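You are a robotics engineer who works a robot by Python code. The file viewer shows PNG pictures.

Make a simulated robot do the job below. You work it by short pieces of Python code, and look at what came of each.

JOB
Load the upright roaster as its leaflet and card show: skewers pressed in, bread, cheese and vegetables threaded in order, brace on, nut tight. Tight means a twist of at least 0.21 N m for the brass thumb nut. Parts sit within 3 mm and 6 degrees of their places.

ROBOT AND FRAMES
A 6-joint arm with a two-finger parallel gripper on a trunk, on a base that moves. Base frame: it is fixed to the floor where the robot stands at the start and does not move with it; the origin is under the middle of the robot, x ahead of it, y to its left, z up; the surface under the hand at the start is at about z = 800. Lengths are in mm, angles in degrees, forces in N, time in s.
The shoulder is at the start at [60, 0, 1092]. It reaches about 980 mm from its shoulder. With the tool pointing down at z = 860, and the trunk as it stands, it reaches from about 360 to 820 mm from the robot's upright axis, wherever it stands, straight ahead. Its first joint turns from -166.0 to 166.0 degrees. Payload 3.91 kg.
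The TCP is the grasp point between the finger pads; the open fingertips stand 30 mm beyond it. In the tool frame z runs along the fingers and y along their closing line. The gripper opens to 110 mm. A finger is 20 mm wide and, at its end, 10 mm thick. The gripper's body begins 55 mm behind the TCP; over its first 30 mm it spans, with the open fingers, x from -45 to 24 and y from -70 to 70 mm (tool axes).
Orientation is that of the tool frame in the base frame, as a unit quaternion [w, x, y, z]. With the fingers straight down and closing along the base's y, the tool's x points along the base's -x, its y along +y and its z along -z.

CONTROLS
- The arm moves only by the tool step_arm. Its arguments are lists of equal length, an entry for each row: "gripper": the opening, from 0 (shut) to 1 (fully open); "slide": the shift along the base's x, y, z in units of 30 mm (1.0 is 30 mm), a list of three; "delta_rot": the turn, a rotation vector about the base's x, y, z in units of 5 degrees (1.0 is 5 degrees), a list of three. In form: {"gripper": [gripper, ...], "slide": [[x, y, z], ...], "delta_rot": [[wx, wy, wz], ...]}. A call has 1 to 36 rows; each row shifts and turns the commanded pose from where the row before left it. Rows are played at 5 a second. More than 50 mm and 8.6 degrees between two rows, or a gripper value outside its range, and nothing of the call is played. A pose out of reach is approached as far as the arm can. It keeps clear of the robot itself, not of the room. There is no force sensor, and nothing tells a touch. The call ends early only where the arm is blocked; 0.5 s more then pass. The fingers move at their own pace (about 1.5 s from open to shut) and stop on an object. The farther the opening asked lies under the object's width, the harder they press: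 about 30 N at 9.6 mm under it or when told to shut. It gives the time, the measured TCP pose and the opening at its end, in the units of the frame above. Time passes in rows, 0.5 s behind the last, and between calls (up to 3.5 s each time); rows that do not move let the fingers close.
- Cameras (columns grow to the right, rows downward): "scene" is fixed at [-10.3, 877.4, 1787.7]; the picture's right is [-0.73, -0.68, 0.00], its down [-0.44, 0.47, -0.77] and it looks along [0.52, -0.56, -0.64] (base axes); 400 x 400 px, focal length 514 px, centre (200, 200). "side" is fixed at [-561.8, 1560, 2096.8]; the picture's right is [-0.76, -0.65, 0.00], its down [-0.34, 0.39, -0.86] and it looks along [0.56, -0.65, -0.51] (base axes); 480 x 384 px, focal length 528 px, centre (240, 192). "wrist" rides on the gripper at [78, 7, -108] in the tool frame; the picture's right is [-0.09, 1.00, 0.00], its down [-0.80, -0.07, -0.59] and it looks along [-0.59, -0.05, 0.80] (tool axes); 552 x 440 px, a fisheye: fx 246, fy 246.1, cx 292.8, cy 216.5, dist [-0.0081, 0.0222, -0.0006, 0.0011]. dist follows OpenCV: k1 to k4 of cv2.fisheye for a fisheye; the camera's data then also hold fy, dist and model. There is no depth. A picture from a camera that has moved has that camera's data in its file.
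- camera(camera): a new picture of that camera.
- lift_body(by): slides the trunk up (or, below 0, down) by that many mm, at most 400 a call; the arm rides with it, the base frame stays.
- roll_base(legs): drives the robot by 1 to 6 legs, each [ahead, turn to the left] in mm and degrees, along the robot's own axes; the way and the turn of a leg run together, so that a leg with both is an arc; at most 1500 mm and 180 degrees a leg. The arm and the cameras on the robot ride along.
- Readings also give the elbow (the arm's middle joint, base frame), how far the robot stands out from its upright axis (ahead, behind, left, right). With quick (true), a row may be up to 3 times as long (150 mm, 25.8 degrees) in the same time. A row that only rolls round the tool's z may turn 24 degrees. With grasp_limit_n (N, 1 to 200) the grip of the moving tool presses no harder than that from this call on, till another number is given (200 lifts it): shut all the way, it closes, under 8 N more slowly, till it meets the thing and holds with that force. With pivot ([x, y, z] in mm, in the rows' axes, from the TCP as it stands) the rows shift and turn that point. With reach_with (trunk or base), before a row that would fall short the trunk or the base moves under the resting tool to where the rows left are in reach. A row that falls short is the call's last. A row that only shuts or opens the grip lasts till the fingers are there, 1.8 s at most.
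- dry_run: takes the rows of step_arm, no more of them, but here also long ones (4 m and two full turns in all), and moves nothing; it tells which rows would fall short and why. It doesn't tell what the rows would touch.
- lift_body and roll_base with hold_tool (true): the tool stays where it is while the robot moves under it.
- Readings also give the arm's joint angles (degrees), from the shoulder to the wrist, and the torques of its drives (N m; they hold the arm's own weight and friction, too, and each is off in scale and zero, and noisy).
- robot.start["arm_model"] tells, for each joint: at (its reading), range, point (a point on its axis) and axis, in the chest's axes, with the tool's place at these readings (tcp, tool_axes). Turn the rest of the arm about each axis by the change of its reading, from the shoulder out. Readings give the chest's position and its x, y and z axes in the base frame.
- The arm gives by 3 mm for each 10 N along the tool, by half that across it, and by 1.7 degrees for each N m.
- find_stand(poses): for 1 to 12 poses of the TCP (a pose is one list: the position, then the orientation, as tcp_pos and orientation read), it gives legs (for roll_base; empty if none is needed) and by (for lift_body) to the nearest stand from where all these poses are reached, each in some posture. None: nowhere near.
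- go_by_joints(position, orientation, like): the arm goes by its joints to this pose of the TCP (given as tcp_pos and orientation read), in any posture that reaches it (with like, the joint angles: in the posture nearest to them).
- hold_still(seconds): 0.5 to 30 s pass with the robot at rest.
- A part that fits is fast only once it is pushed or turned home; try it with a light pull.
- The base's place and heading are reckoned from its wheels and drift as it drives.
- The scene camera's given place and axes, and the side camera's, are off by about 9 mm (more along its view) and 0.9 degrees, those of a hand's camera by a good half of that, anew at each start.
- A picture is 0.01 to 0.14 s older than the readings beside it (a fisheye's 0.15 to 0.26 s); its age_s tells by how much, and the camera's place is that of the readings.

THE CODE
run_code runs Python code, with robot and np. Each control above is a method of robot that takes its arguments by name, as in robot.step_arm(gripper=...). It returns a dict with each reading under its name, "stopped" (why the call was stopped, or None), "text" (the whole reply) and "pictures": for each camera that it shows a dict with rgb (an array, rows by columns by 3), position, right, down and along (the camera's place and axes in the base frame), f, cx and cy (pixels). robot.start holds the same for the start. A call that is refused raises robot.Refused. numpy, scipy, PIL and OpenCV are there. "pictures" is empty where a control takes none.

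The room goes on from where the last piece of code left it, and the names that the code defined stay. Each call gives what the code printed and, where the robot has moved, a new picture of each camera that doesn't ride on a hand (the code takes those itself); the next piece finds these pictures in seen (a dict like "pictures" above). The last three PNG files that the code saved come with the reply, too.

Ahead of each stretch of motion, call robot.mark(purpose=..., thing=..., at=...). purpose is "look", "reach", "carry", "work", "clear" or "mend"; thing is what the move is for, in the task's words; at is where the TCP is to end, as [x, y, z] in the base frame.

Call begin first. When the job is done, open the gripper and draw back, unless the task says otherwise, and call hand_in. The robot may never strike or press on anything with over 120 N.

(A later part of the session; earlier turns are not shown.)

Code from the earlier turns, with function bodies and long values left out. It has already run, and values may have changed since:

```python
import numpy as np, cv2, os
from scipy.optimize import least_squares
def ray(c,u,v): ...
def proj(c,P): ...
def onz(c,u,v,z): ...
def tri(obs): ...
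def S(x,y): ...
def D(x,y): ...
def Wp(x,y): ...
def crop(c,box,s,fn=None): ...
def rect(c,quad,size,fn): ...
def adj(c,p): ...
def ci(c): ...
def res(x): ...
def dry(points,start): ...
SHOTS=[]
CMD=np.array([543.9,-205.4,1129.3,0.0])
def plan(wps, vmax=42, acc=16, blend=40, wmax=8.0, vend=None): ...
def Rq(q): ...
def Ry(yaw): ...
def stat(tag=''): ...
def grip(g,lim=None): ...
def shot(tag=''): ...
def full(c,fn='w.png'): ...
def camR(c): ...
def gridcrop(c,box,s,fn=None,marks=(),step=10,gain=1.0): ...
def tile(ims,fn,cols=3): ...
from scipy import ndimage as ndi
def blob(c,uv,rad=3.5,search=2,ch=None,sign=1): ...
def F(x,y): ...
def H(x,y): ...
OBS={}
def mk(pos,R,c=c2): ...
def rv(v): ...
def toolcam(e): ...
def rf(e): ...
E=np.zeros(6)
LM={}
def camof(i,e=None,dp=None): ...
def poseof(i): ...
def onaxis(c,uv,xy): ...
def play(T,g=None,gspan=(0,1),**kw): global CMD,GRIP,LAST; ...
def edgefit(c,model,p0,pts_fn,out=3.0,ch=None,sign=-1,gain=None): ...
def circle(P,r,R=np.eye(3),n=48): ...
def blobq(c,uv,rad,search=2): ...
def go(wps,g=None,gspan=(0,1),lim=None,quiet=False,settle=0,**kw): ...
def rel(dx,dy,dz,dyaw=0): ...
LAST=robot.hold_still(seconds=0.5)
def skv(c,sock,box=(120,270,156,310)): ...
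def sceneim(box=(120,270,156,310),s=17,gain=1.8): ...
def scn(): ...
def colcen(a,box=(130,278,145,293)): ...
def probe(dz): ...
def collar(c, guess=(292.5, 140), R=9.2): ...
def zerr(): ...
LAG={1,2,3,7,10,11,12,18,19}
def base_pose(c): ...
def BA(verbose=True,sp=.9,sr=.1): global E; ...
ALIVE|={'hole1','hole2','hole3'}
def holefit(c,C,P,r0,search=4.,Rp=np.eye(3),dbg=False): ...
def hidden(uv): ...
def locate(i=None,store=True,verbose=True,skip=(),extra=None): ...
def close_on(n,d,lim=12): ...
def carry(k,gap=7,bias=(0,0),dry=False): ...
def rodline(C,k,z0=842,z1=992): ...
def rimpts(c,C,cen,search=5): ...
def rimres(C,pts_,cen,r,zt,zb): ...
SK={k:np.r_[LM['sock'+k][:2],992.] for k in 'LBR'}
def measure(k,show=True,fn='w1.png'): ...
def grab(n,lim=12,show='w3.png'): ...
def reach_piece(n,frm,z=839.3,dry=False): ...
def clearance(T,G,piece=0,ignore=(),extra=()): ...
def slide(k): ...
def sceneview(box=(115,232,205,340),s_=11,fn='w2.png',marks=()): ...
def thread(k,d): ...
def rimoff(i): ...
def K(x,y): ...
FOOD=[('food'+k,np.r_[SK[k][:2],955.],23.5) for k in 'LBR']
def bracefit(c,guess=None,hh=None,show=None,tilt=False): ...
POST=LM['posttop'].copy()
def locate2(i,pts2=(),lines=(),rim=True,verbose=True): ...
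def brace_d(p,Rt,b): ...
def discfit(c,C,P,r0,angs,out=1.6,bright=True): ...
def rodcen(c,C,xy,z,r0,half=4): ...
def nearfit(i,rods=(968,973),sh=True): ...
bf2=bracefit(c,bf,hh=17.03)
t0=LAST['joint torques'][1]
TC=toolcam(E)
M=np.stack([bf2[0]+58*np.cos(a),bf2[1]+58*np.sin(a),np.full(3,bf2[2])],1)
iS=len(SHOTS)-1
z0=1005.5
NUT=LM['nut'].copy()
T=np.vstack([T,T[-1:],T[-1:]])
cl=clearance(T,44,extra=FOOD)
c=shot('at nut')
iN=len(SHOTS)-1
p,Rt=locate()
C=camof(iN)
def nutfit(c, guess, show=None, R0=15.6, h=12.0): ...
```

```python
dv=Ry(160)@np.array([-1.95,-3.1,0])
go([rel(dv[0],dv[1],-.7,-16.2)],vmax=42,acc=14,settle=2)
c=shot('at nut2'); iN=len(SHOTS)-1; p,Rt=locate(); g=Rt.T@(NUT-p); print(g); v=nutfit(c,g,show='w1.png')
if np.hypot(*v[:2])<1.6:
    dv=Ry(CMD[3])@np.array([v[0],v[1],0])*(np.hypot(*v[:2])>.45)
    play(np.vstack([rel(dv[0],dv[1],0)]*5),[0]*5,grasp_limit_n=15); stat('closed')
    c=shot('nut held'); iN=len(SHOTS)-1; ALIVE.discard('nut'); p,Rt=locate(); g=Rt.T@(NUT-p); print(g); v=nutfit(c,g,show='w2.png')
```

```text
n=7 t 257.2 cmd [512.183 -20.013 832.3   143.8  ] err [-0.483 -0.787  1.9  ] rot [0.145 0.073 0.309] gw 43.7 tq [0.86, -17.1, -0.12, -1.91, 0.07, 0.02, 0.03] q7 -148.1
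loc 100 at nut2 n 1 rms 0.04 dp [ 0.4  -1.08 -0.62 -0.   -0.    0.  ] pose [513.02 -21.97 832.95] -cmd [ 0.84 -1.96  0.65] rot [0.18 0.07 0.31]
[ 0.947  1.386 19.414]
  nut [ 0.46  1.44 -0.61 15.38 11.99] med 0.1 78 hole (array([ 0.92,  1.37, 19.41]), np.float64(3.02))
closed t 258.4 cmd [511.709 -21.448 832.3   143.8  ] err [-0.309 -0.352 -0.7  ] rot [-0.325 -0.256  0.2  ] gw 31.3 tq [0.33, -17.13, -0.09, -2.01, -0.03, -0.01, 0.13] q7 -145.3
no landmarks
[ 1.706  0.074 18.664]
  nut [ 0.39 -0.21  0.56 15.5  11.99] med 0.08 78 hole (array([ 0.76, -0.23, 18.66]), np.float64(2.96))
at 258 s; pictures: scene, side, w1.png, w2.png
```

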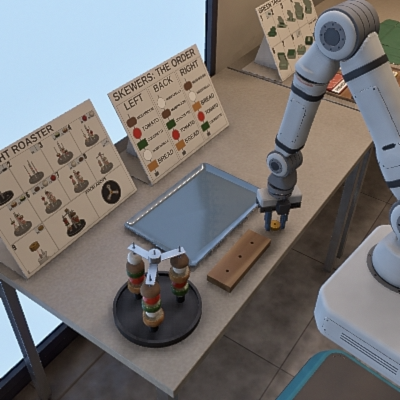

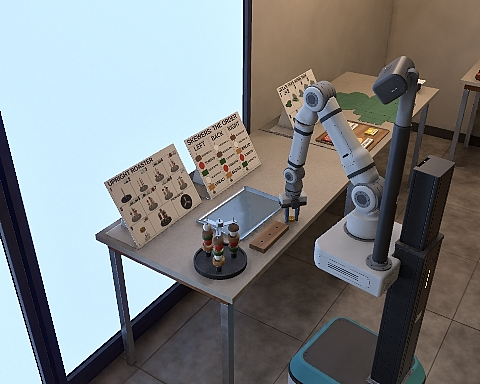

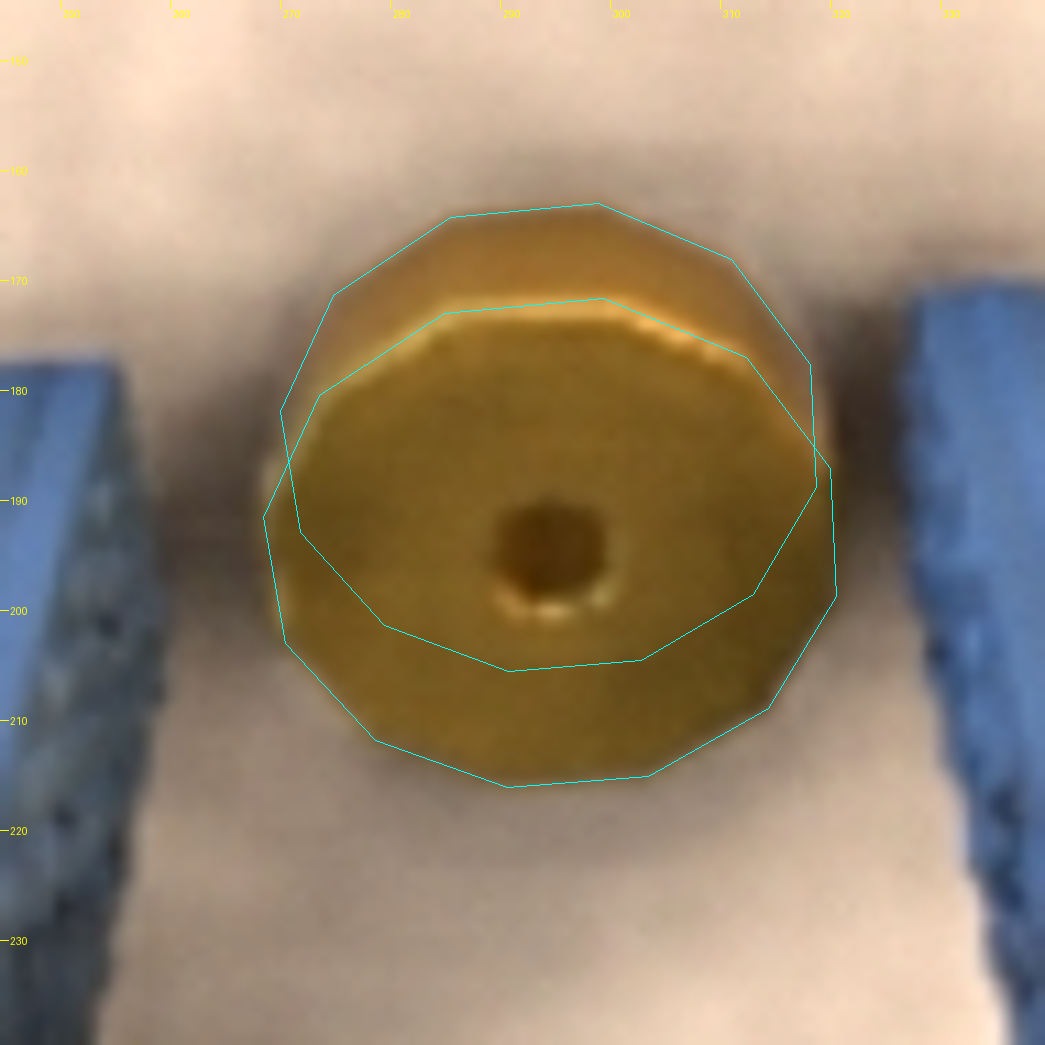

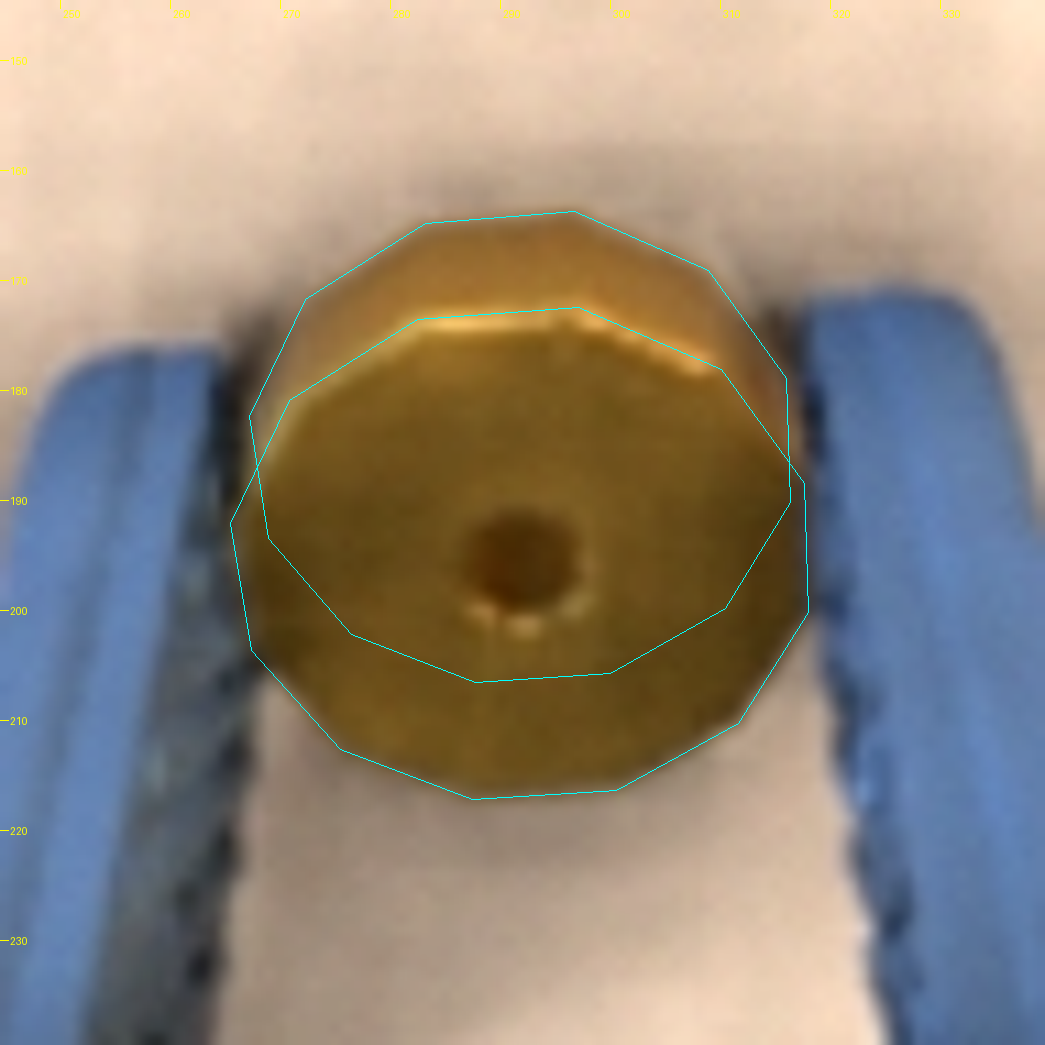

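```python
print(LAST['text'])
NT=np.array([.1,-.15,19.2])
tgt=POST-Ry(210)@(NT+[0,0,12])+[0,0,7.5]
T=plan([[*CMD[:2],895,CMD[3]],[535,215,1052,185],[*tgt[:2],1050,210],[*tgt,210]],blend=[35,50,10],vmax=42,acc=11); T=np.vstack([T,T[-1:],T[-1:],T[-1:]])
cl=clearance(T,32,piece=32,extra=FOOD); print(T.round(0),cl); assert cl[0]>3
dd=np.diff(np.vstack([CMD,T]),axis=0); txt=robot.dry_run(gripper=[0]*len(T),slide=(dd[:,:3]/30).tolist(),delta_rot=[[0,0,float(a/5)] for a in dd[:,3]])['text']; print(txt)
assert 'every row is in reach' in txt
robot.mark(purpose='carry',thing='brass thumb nut',at=[float(tgt[0]),float(tgt[1]),1033.])
play(T); stat(); print(LAST['text'])
c=shot('nut over stud'); iN=len(SHOTS)-1; p,Rt=locate(); C=camof(iN); v=nutfit(c,NT)
full(c,'w2.png')
gridcrop(c,(190,80,400,265),7,'w1.png',gain=1.1,marks=[proj(C,SK[k]) for k in 'LBR']+[proj(C,circle([*SK[k][:2],973],3.4)) for k in 'LBR']+[proj(C,circle([*POST[:2],990],14)),proj(C,circle(POST,2.2))])
```

```text
time_s: 258.4
tcp_pos: [511.4, -21.8, 831.6]
orientation: [0.002, 0.951, -0.309, 0.003]
grip_width: 31.3
joint angles: [3.5, 35.3, 0.0, 135.9, -2.1, 8.7, -145.3]
joint torques: [0.33, -17.13, -0.09, -2.01, -0.03, -0.01, 0.13]
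elbow: [416.1, -16.4, 1397.8]
joints allow a turn about the tool's z of: [320.0, -20.0]
trunk travel left (down, up): [-517.0, 93.0]
robot x, y, heading: [95.5, -2.3, 0.0]
stands out: [500.0, 260.0, 267.0, 263.0]
chest position: [95.2, -0.4, 1091.9]
chest axes: [[1.0, 0.0007, 0.0], [-0.0007, 1.0, -0.0001], [0.0, 0.0001, 1.0]]
[[ 512.  -21.  840.  144.]
 [ 512.  -21.  858.  144.]
 [ 512.  -16.  887.  145.]
 [ 515.   10.  916.  149.]
 [ 518.   44.  939.  155.]
 [ 522.   78.  961.  161.]
 [ 525.  113.  984.  167.]
 [ 528.  147. 1007.  173.]
 [ 532.  181. 1029.  179.]
 [ 535.  219. 1045.  185.]
 [ 539.  259. 1051.  191.]
 [ 543.  300. 1051.  197.]
 [ 547.  340. 1051.  203.]
 [ 550.  369. 1050.  207.]
 [ 551.  387. 1048.  210.]
 [ 552.  390. 1042.  210.]
 [ 552.  390. 1042.  210.]
 [ 552.  390. 1042.  210.]
 [ 552.  390. 1042.  210.]] (3.7, 'post', 'piece', array([ 552.,  390., 1042.,  210.]))
every row is in reach
 t 262.3 cmd [ 551.71   389.816 1041.625  210.   ] err [-0.31  -2.916  2.475] rot [0.    0.    0.018] gw 31.3 tq [0.38, -21.07, -0.12, -7.42, 0.01, 0.02, 0.08] q7 -165.7
time_s: 262.3
tcp_pos: [551.4, 386.9, 1044.1]
orientation: [0.0, 0.966, 0.259, 0.0]
grip_width: 31.3
joint angles: [-44.3, 28.8, 0.0, 95.2, -0.1, 56.1, -165.7]
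joint torques: [0.38, -21.07, -0.12, -7.42, 0.01, 0.02, 0.08]
elbow: [318.1, 160.6, 1425.1]
joints allow a turn about the tool's z of: [330.0, 0.0]
trunk travel left (down, up): [-517.0, 93.0]
robot x, y, heading: [95.5, -2.3, 0.0]
stands out: [554.0, 260.0, 447.0, 263.0]
chest position: [95.4, -0.4, 1091.9]
chest axes: [[1.0, 0.0007, -0.0002], [-0.0007, 1.0, -0.0001], [0.0002, 0.0001, 1.0]]
loc 102 nut over stud n 3 rms 0.10 dp [ 0.84 -0.34 -0.32  0.01 -0.02  0.02] pose [ 552.56  386.68 1044.48] -cmd [ 0.85 -3.13  2.85] rot [ 0.01 -0.02  0.03]
  nut [-0.22 -0.13  1.07 15.48 11.72] med 0.25 74 hole (array([ 0.32, -0.05, 19.2 ]), np.float64(3.19))
at 262 s; pictures: scene, side, w2.png, w1.png
```

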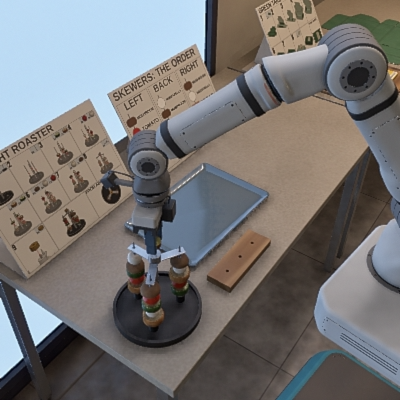

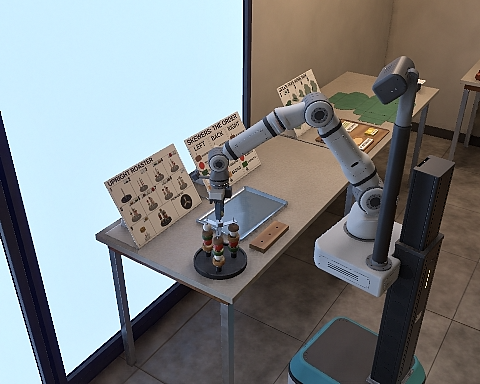

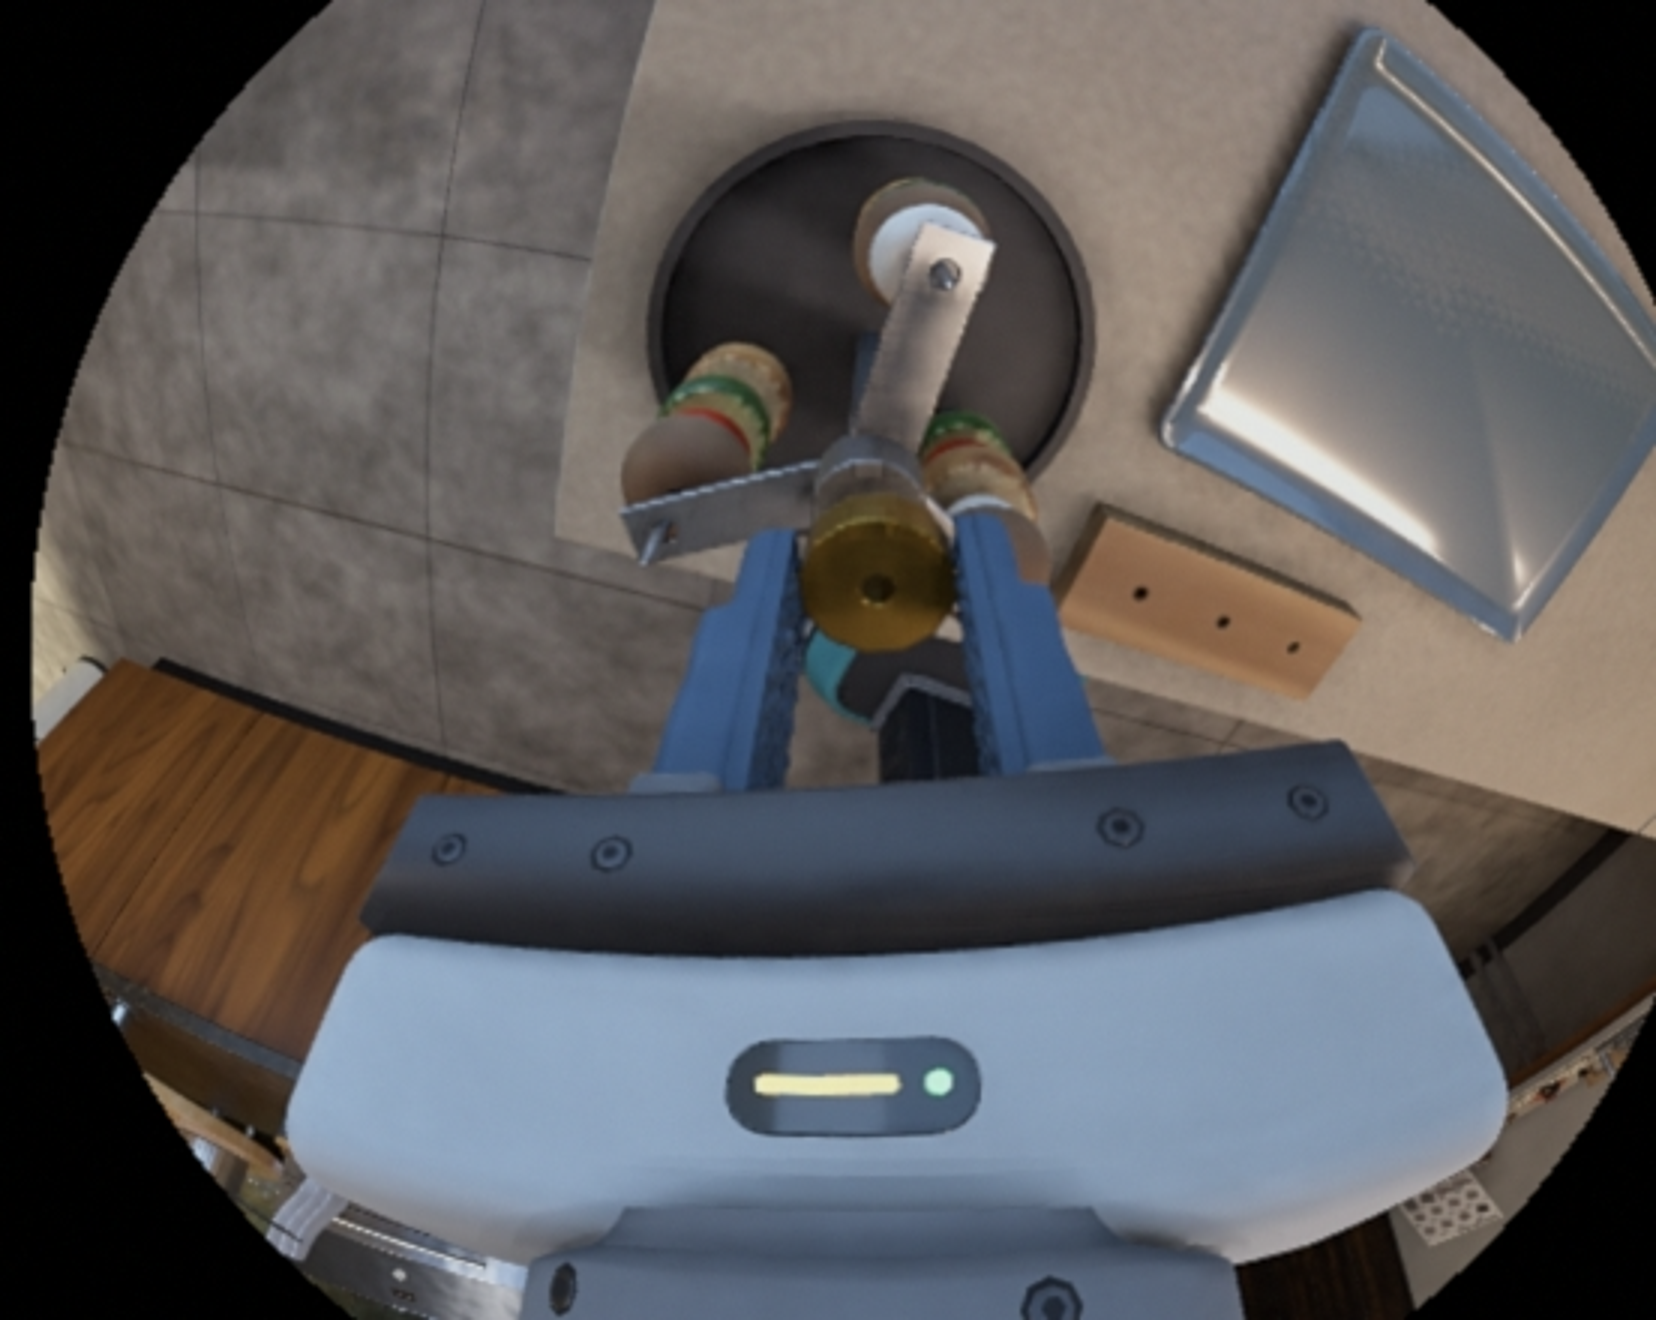

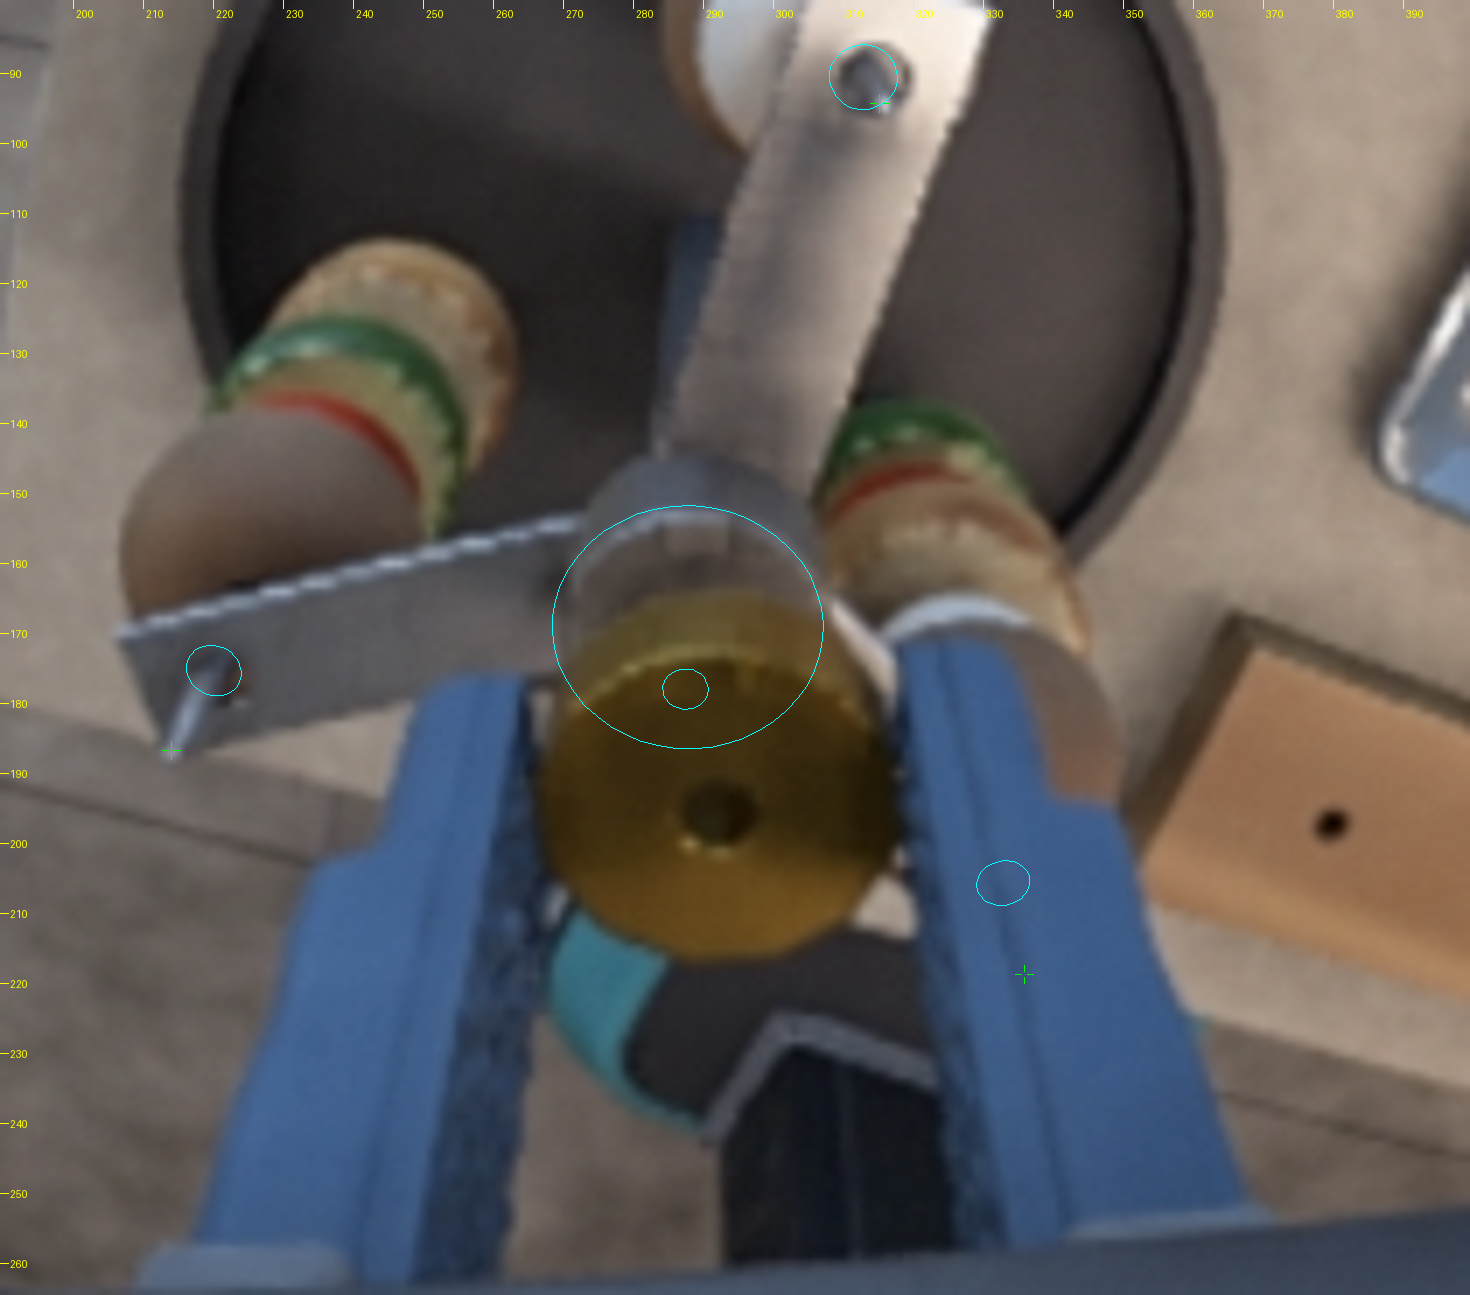

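```python
NT=np.array([0.,-.12,19.2])
def tipfit(c,C,P):
    return blob(c,proj(C,P),rad=2.2,search=1,sign=-1)
print([(k,tipfit(c,C,SK[k]),proj(C,SK[k])) for k in 'LB'])
def nutpose(i):
    c=SHOTS[i]; locate(i,verbose=False); C=camof(i)
    return locate2(i,pts2=[(SK[k],tipfit(c,C,SK[k])) for k in 'LB'])
p,Rt=nutpose(iN); d=POST-(p+Rt@(NT+[0,0,12])); print(d)
go([rel(d[0],d[1],d[2]+4.5)],vmax=5,acc=3,settle=2)
c=shot('nut near stud'); iN=len(SHOTS)-1; p,Rt=nutpose(iN); d=POST-(p+Rt@(NT+[0,0,12])); print(d); C=camof(iN)
gridcrop(c,(190,80,400,265),7,'w1.png',gain=1.3,marks=[proj(C,SK[k]) for k in 'LBR']+[proj(C,circle([*POST[:2],990],14)),proj(C,circle(POST,2.2))])
```

```text
[('L', array([214.118, 186.892]), array([214.029, 186.695])), ('B', array([315.831,  94.395]), array([315.21 ,  94.272]))]
loc2 dp [ 0.72 -0.06 -0.66 -0.08 -0.01  0.05] pose-cmd [ 0.72 -2.86  2.51] lm [ 0.3  0.  -0.3 -0.4 -0.2 -0.4] near [ 0.1 -0.1 -0.6 -0.3] rim 51 0.18
[ -0.655   2.976 -10.01 ]
n=5 t 263.4 cmd [ 551.055  392.792 1036.115  210.   ] err [-0.155 -3.792  1.385] rot [0.111 0.03  0.018] gw 31.3 tq [0.63, -19.89, -0.16, -7.89, -0.05, 0.02, 0.13] q7 -165.3
loc2 dp [ 0.66  0.68  0.37 -0.13 -0.01  0.04] pose-cmd [ 0.42 -2.27  2.11] lm [ 0.5  0.3 -0.  -0.1 -0.1 -0.4] near [-5.5 10.9 -0.2 -0.5] rim 36 0.21
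[ 0.294 -0.607 -4.097]
at 263 s; pictures: scene, side, w1.png
```

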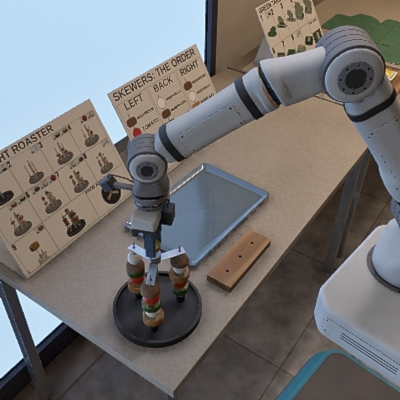

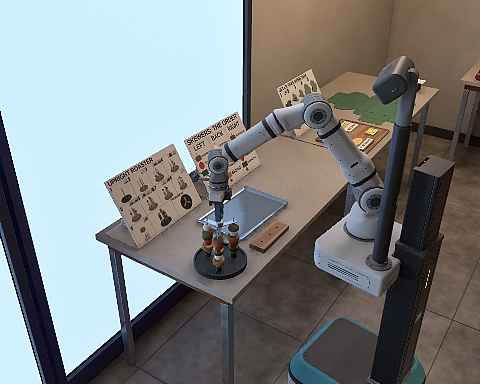

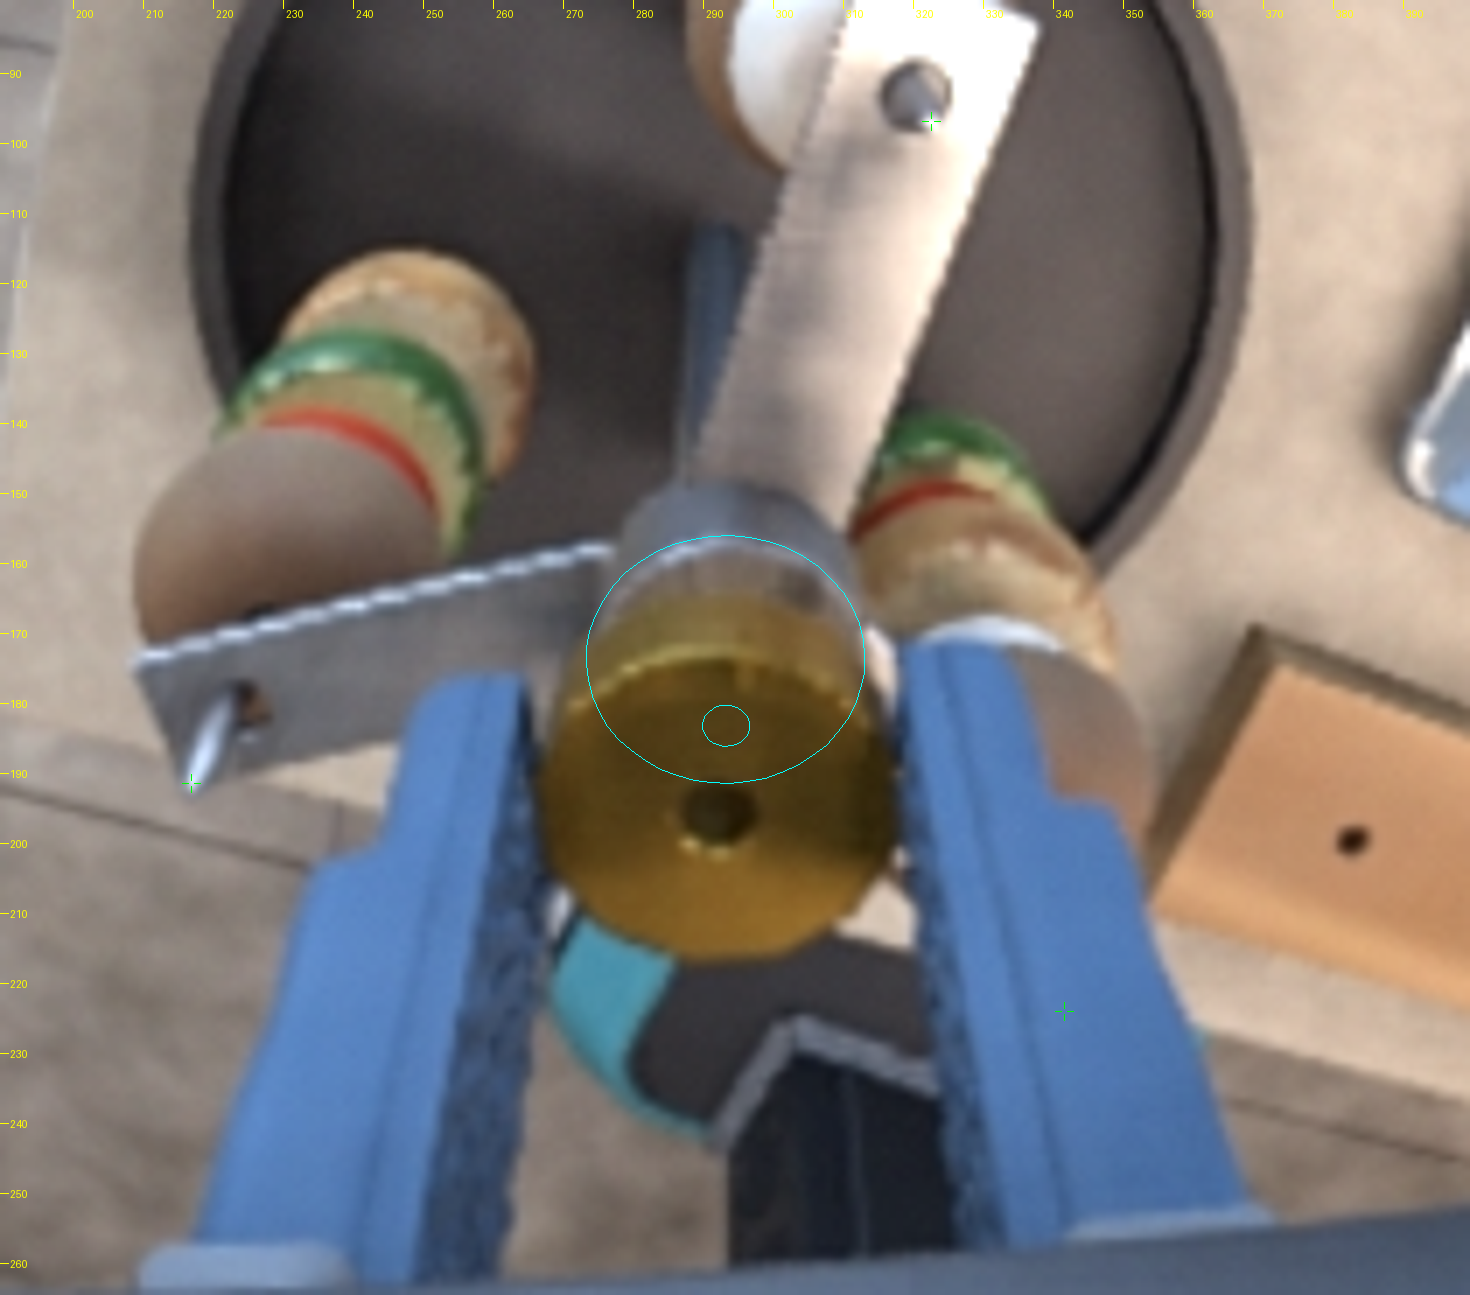

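```python
robot.mark(purpose='work',thing='brass thumb nut',at=[551.5,390,1022])
TQ0=np.array([.55,-20.8,0,-7.75,0.02,0.03,.1])
def wrench():
    # force at the TCP from the arm's torques (least squares, point contact)
    r=LAST; t=np.array(r['joint torques'])-TQ0; am=robot.start['arm_model']; P=np.array(am['point'],float); A=np.array(am['axis'],float); tcp=np.array(am['tcp'],float); q=np.array(r['joint angles'])-np.array(am['at'])
    for j in range(7):
        if j==2: continue
        R=rv(A[j]/np.linalg.norm(A[j])*q[j]); P[j+1:]=(P[j+1:]-P[j])@R.T+P[j]; A[j+1:]=A[j+1:]@R.T; tcp=R@(tcp-P[j])+P[j]
    pt=tcp-[0,0,25]; js=[0,1,3,4,5]; J=np.array([np.cross(A[j],pt-P[j])/1000 for j in js]); w=1/np.array([.35,.5,.3,.08,.08])
    F=np.linalg.lstsq(J*w[:,None],t[js]*w,rcond=None)[0]   # force the tool puts on the thing
    return F
def nutstat(tag,show=None):
    c=shot(tag); i=len(SHOTS)-1; print(tag,'z',LAST['tcp_pos'][2],'F',wrench().round(1),'t7',LAST['joint torques'][6]); return c,i
go([rel(.3,-.6,-1),rel(.3,-.6,-8.5)],vmax=3,acc=2,blend=1,settle=2)
c,iN=nutstat('nut on stud'); p,Rt=nutpose(iN); print(POST-(p+Rt@(NT+[0,0,12]))); nutfit(c,NT); C=camof(iN)
gridcrop(c,(190,80,400,265),7,'w1.png',gain=1.3,marks=[proj(C,SK[k]) for k in 'LBR']+[proj(C,circle([*POST[:2],990],14)),proj(C,circle(POST,2.2))])
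```

```text
n=6 t 264.7 cmd [ 551.355  392.192 1027.615  210.   ] err [-0.255 -2.092  1.885] rot [-0.472 -0.008  0.018] gw 31.5 tq [-0.81, -18.62, -0.1, -7.43, 0.38, -0.64, 0.08] q7 -165.2
nut on stud z 1029.5 F [ 0.6  3.5 -4.5] t7 0.08
loc2 dp [ 0.94  0.43  2.    0.06 -0.06  0.07] pose-cmd [ 0.78 -1.17  4.29] lm [-0.  -0.6 -0.4 -1.2 -0.3 -1.4] near [-3.3  3.1  0.3 -0.4] rim 54 0.17
[-0.359 -0.998  2.22 ]
  nut [ 0.27 -0.15  4.95 16.83  9.57] med 0.44 72 hole (array([ 0.29, -0.16, 19.2 ]), np.float64(3.65))
at 265 s; pictures: scene, side, w1.png
```

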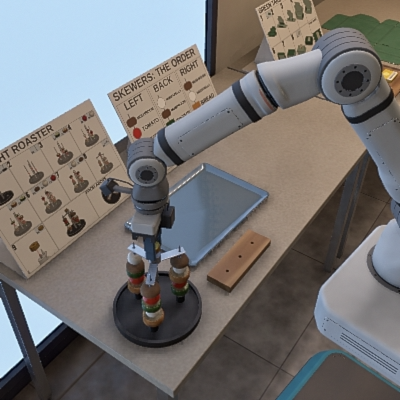

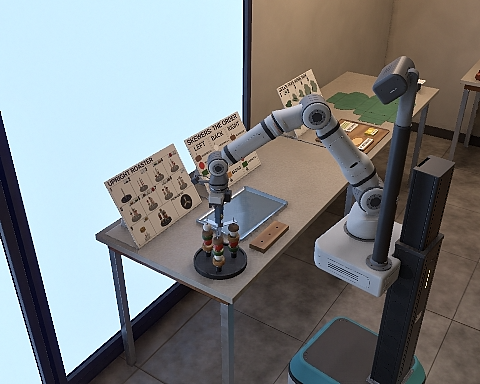

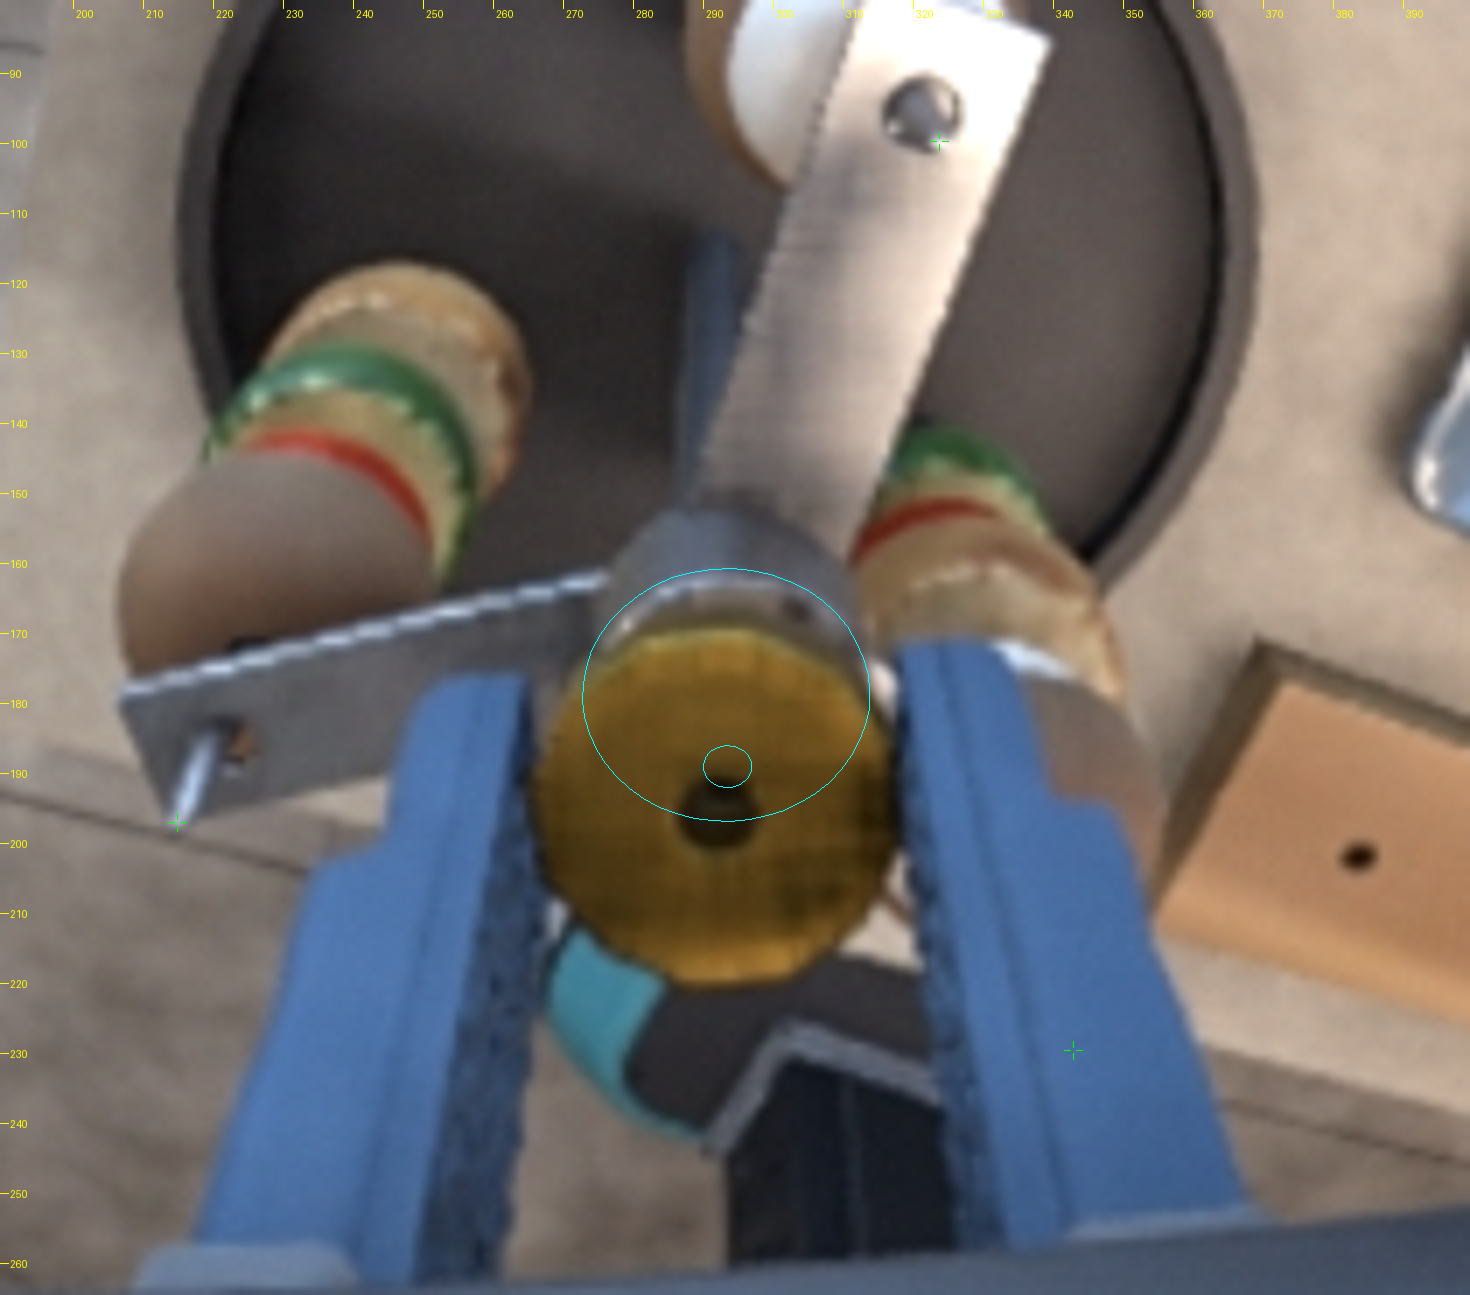

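```python
TC=toolcam(E)
def nutedges(c,v):
    rgb=c['rgb'].astype(float); g=(rgb[...,0]-rgb[...,2])/(rgb.sum(2)+30); out=[]
    Rn=rv([0,v[3],0])
    for an in np.radians(np.r_[np.arange(112,250,3),np.arange(-55,56,3)]):
        n=Rn@np.array([np.cos(an),np.sin(an),0]); r=np.arange(13,19,.1); uv=proj(TC,v[:3]+r[:,None]*n)
        pr=ndi.map_coordinates(rgb[...,0]-rgb[...,2],[uv[:,1],uv[:,0]],order=3); k=np.gradient(pr).argmin()
        if 2<k<len(r)-3: out.append(uv[k])
    return np.array(out)
def onplane(C,uv,P,nrm): d=ray(C,*uv); return C['position']+d*((P-C['position'])@nrm)/(d@nrm)
for sg in (20,-20): print(sg,rv([0,sg,0])@[0,0,-1])
v=np.array([1.5,-.1,16.5,-20.]); 
for it in range(2):
    Ee=nutedges(c,v); hf=holefit(c,TC,v[:3],3.1,search=3,Rp=rv([0,v[3],0]))
    def f(v):
        Rn=rv([0,v[3],0]); o=[]
        for uv in Ee:
            q_=Rn.T@(onplane(TC,uv,v[:3],Rn[:,2])-v[:3]); a=(np.degrees(np.arctan2(q_[1],q_[0]))+15)%30-15; o.append(np.hypot(*q_[:2])*np.cos(np.radians(a))-15.45)
        return np.r_[o,(proj(TC,v[:3])-hf[0])]
    s=least_squares(f,v,loss='cauchy',f_scale=.2); v=s.x; print(v,np.median(np.abs(s.fun)),hf[2])
Rn=rv([0,v[3],0]); a=np.radians(15+np.arange(13)*30); poly=np.stack([16*np.cos(a),16*np.sin(a),0*a],1)
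gridcrop(c,(245,145,340,240),11,'w1.png',gain=1.8,marks=[proj(TC,v[:3]+(poly+[0,0,z])@Rn.T) for z in (0,12)])
stud=Rt.T@(POST-p); print('stud top in tool',stud,'in nut frame',Rn.T@(stud-v[:3]))
sceneview(box=(135,225,175,270),s_=24,fn='w2.png')
```

```text
20 [-0.342  0.    -0.94 ]
-20 [ 0.342  0.    -0.94 ]
[  0.893  -0.262  18.161 -15.878] 0.1313679870823492 3.3299518583341294
[  0.905  -0.273  18.19  -16.16 ] 0.12810622842604324 3.4022714917727885
stud top in tool [-0.815  0.573 28.984] in nut frame [ 1.353  0.846 10.846]
at 265 s; pictures: w1.png, w2.png
```

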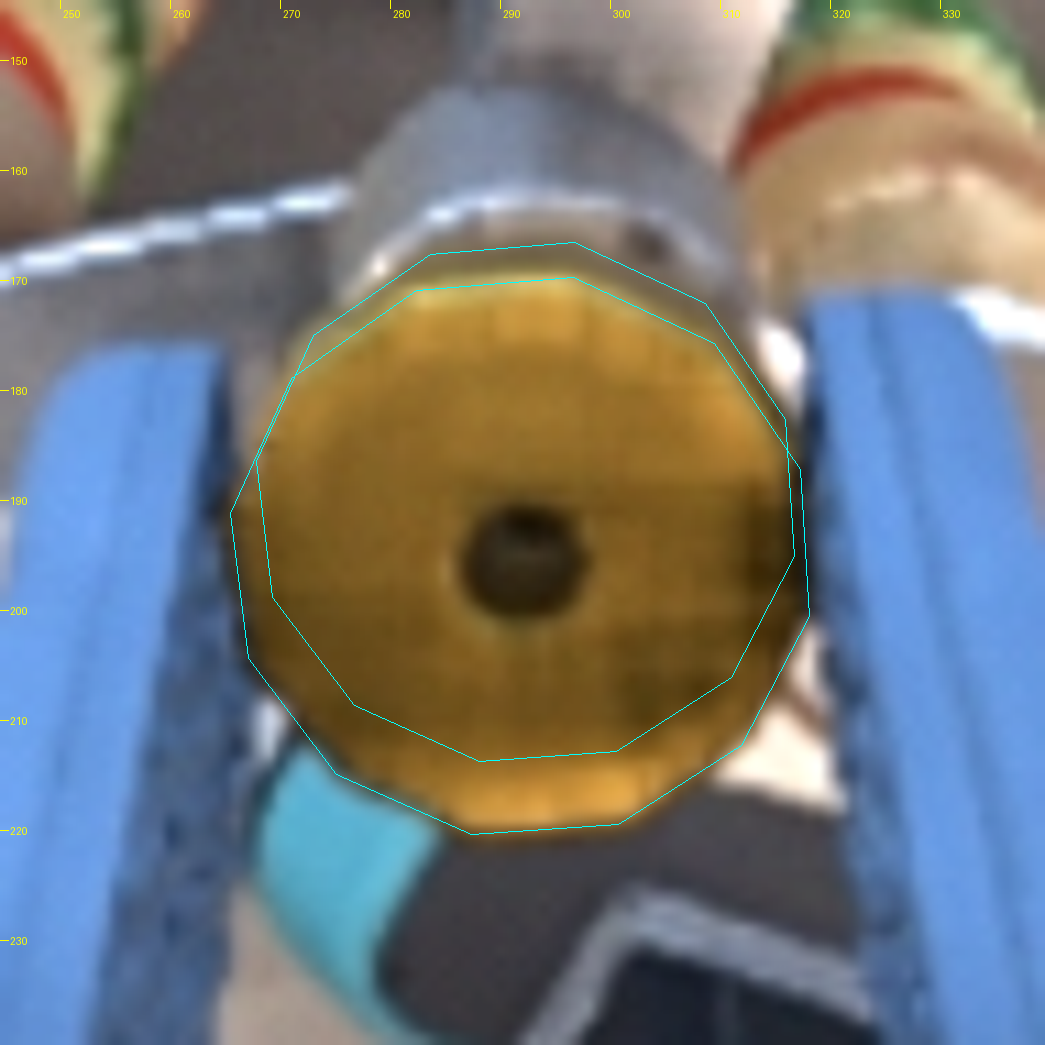

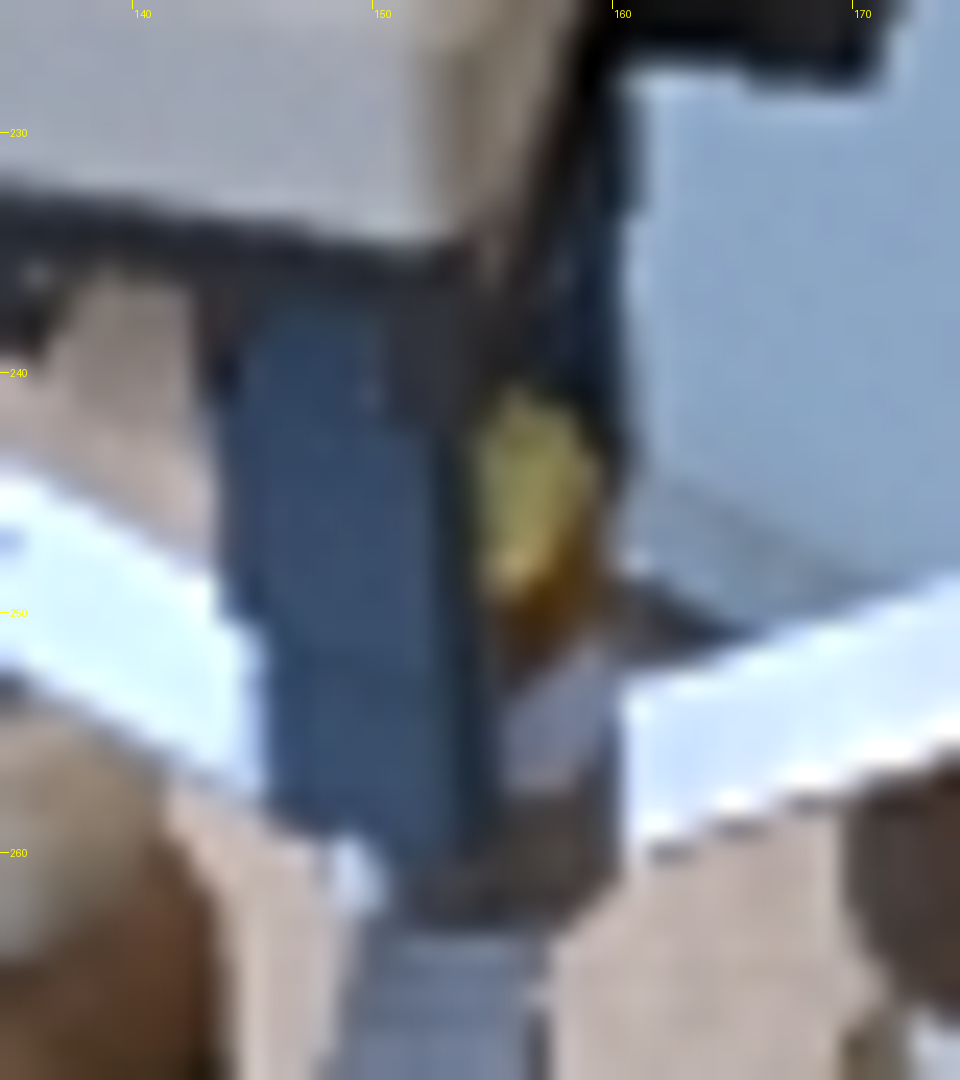

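```python
import inspect
c,i=nutstat('tipped2')
gridcrop(c,(235,135,355,255),8,'/tmp/a.png',gain=1.8)
from PIL import Image
Image.fromarray(c['rgb']).resize((1104,880),Image.LANCZOS).save('/tmp/b.png')
stat()
```

```text
tipped2 z 1029.5 F [ 0.6  3.5 -4.5] t7 0.08
 t 264.7 cmd [ 551.355  392.192 1027.615  210.   ] err [-0.255 -2.092  1.885] rot [-0.472 -0.008  0.018] gw 31.5 tq [-0.81, -18.62, -0.1, -7.43, 0.38, -0.64, 0.08] q7 -165.2
at 265 s; pictures: a.png, b.png
```

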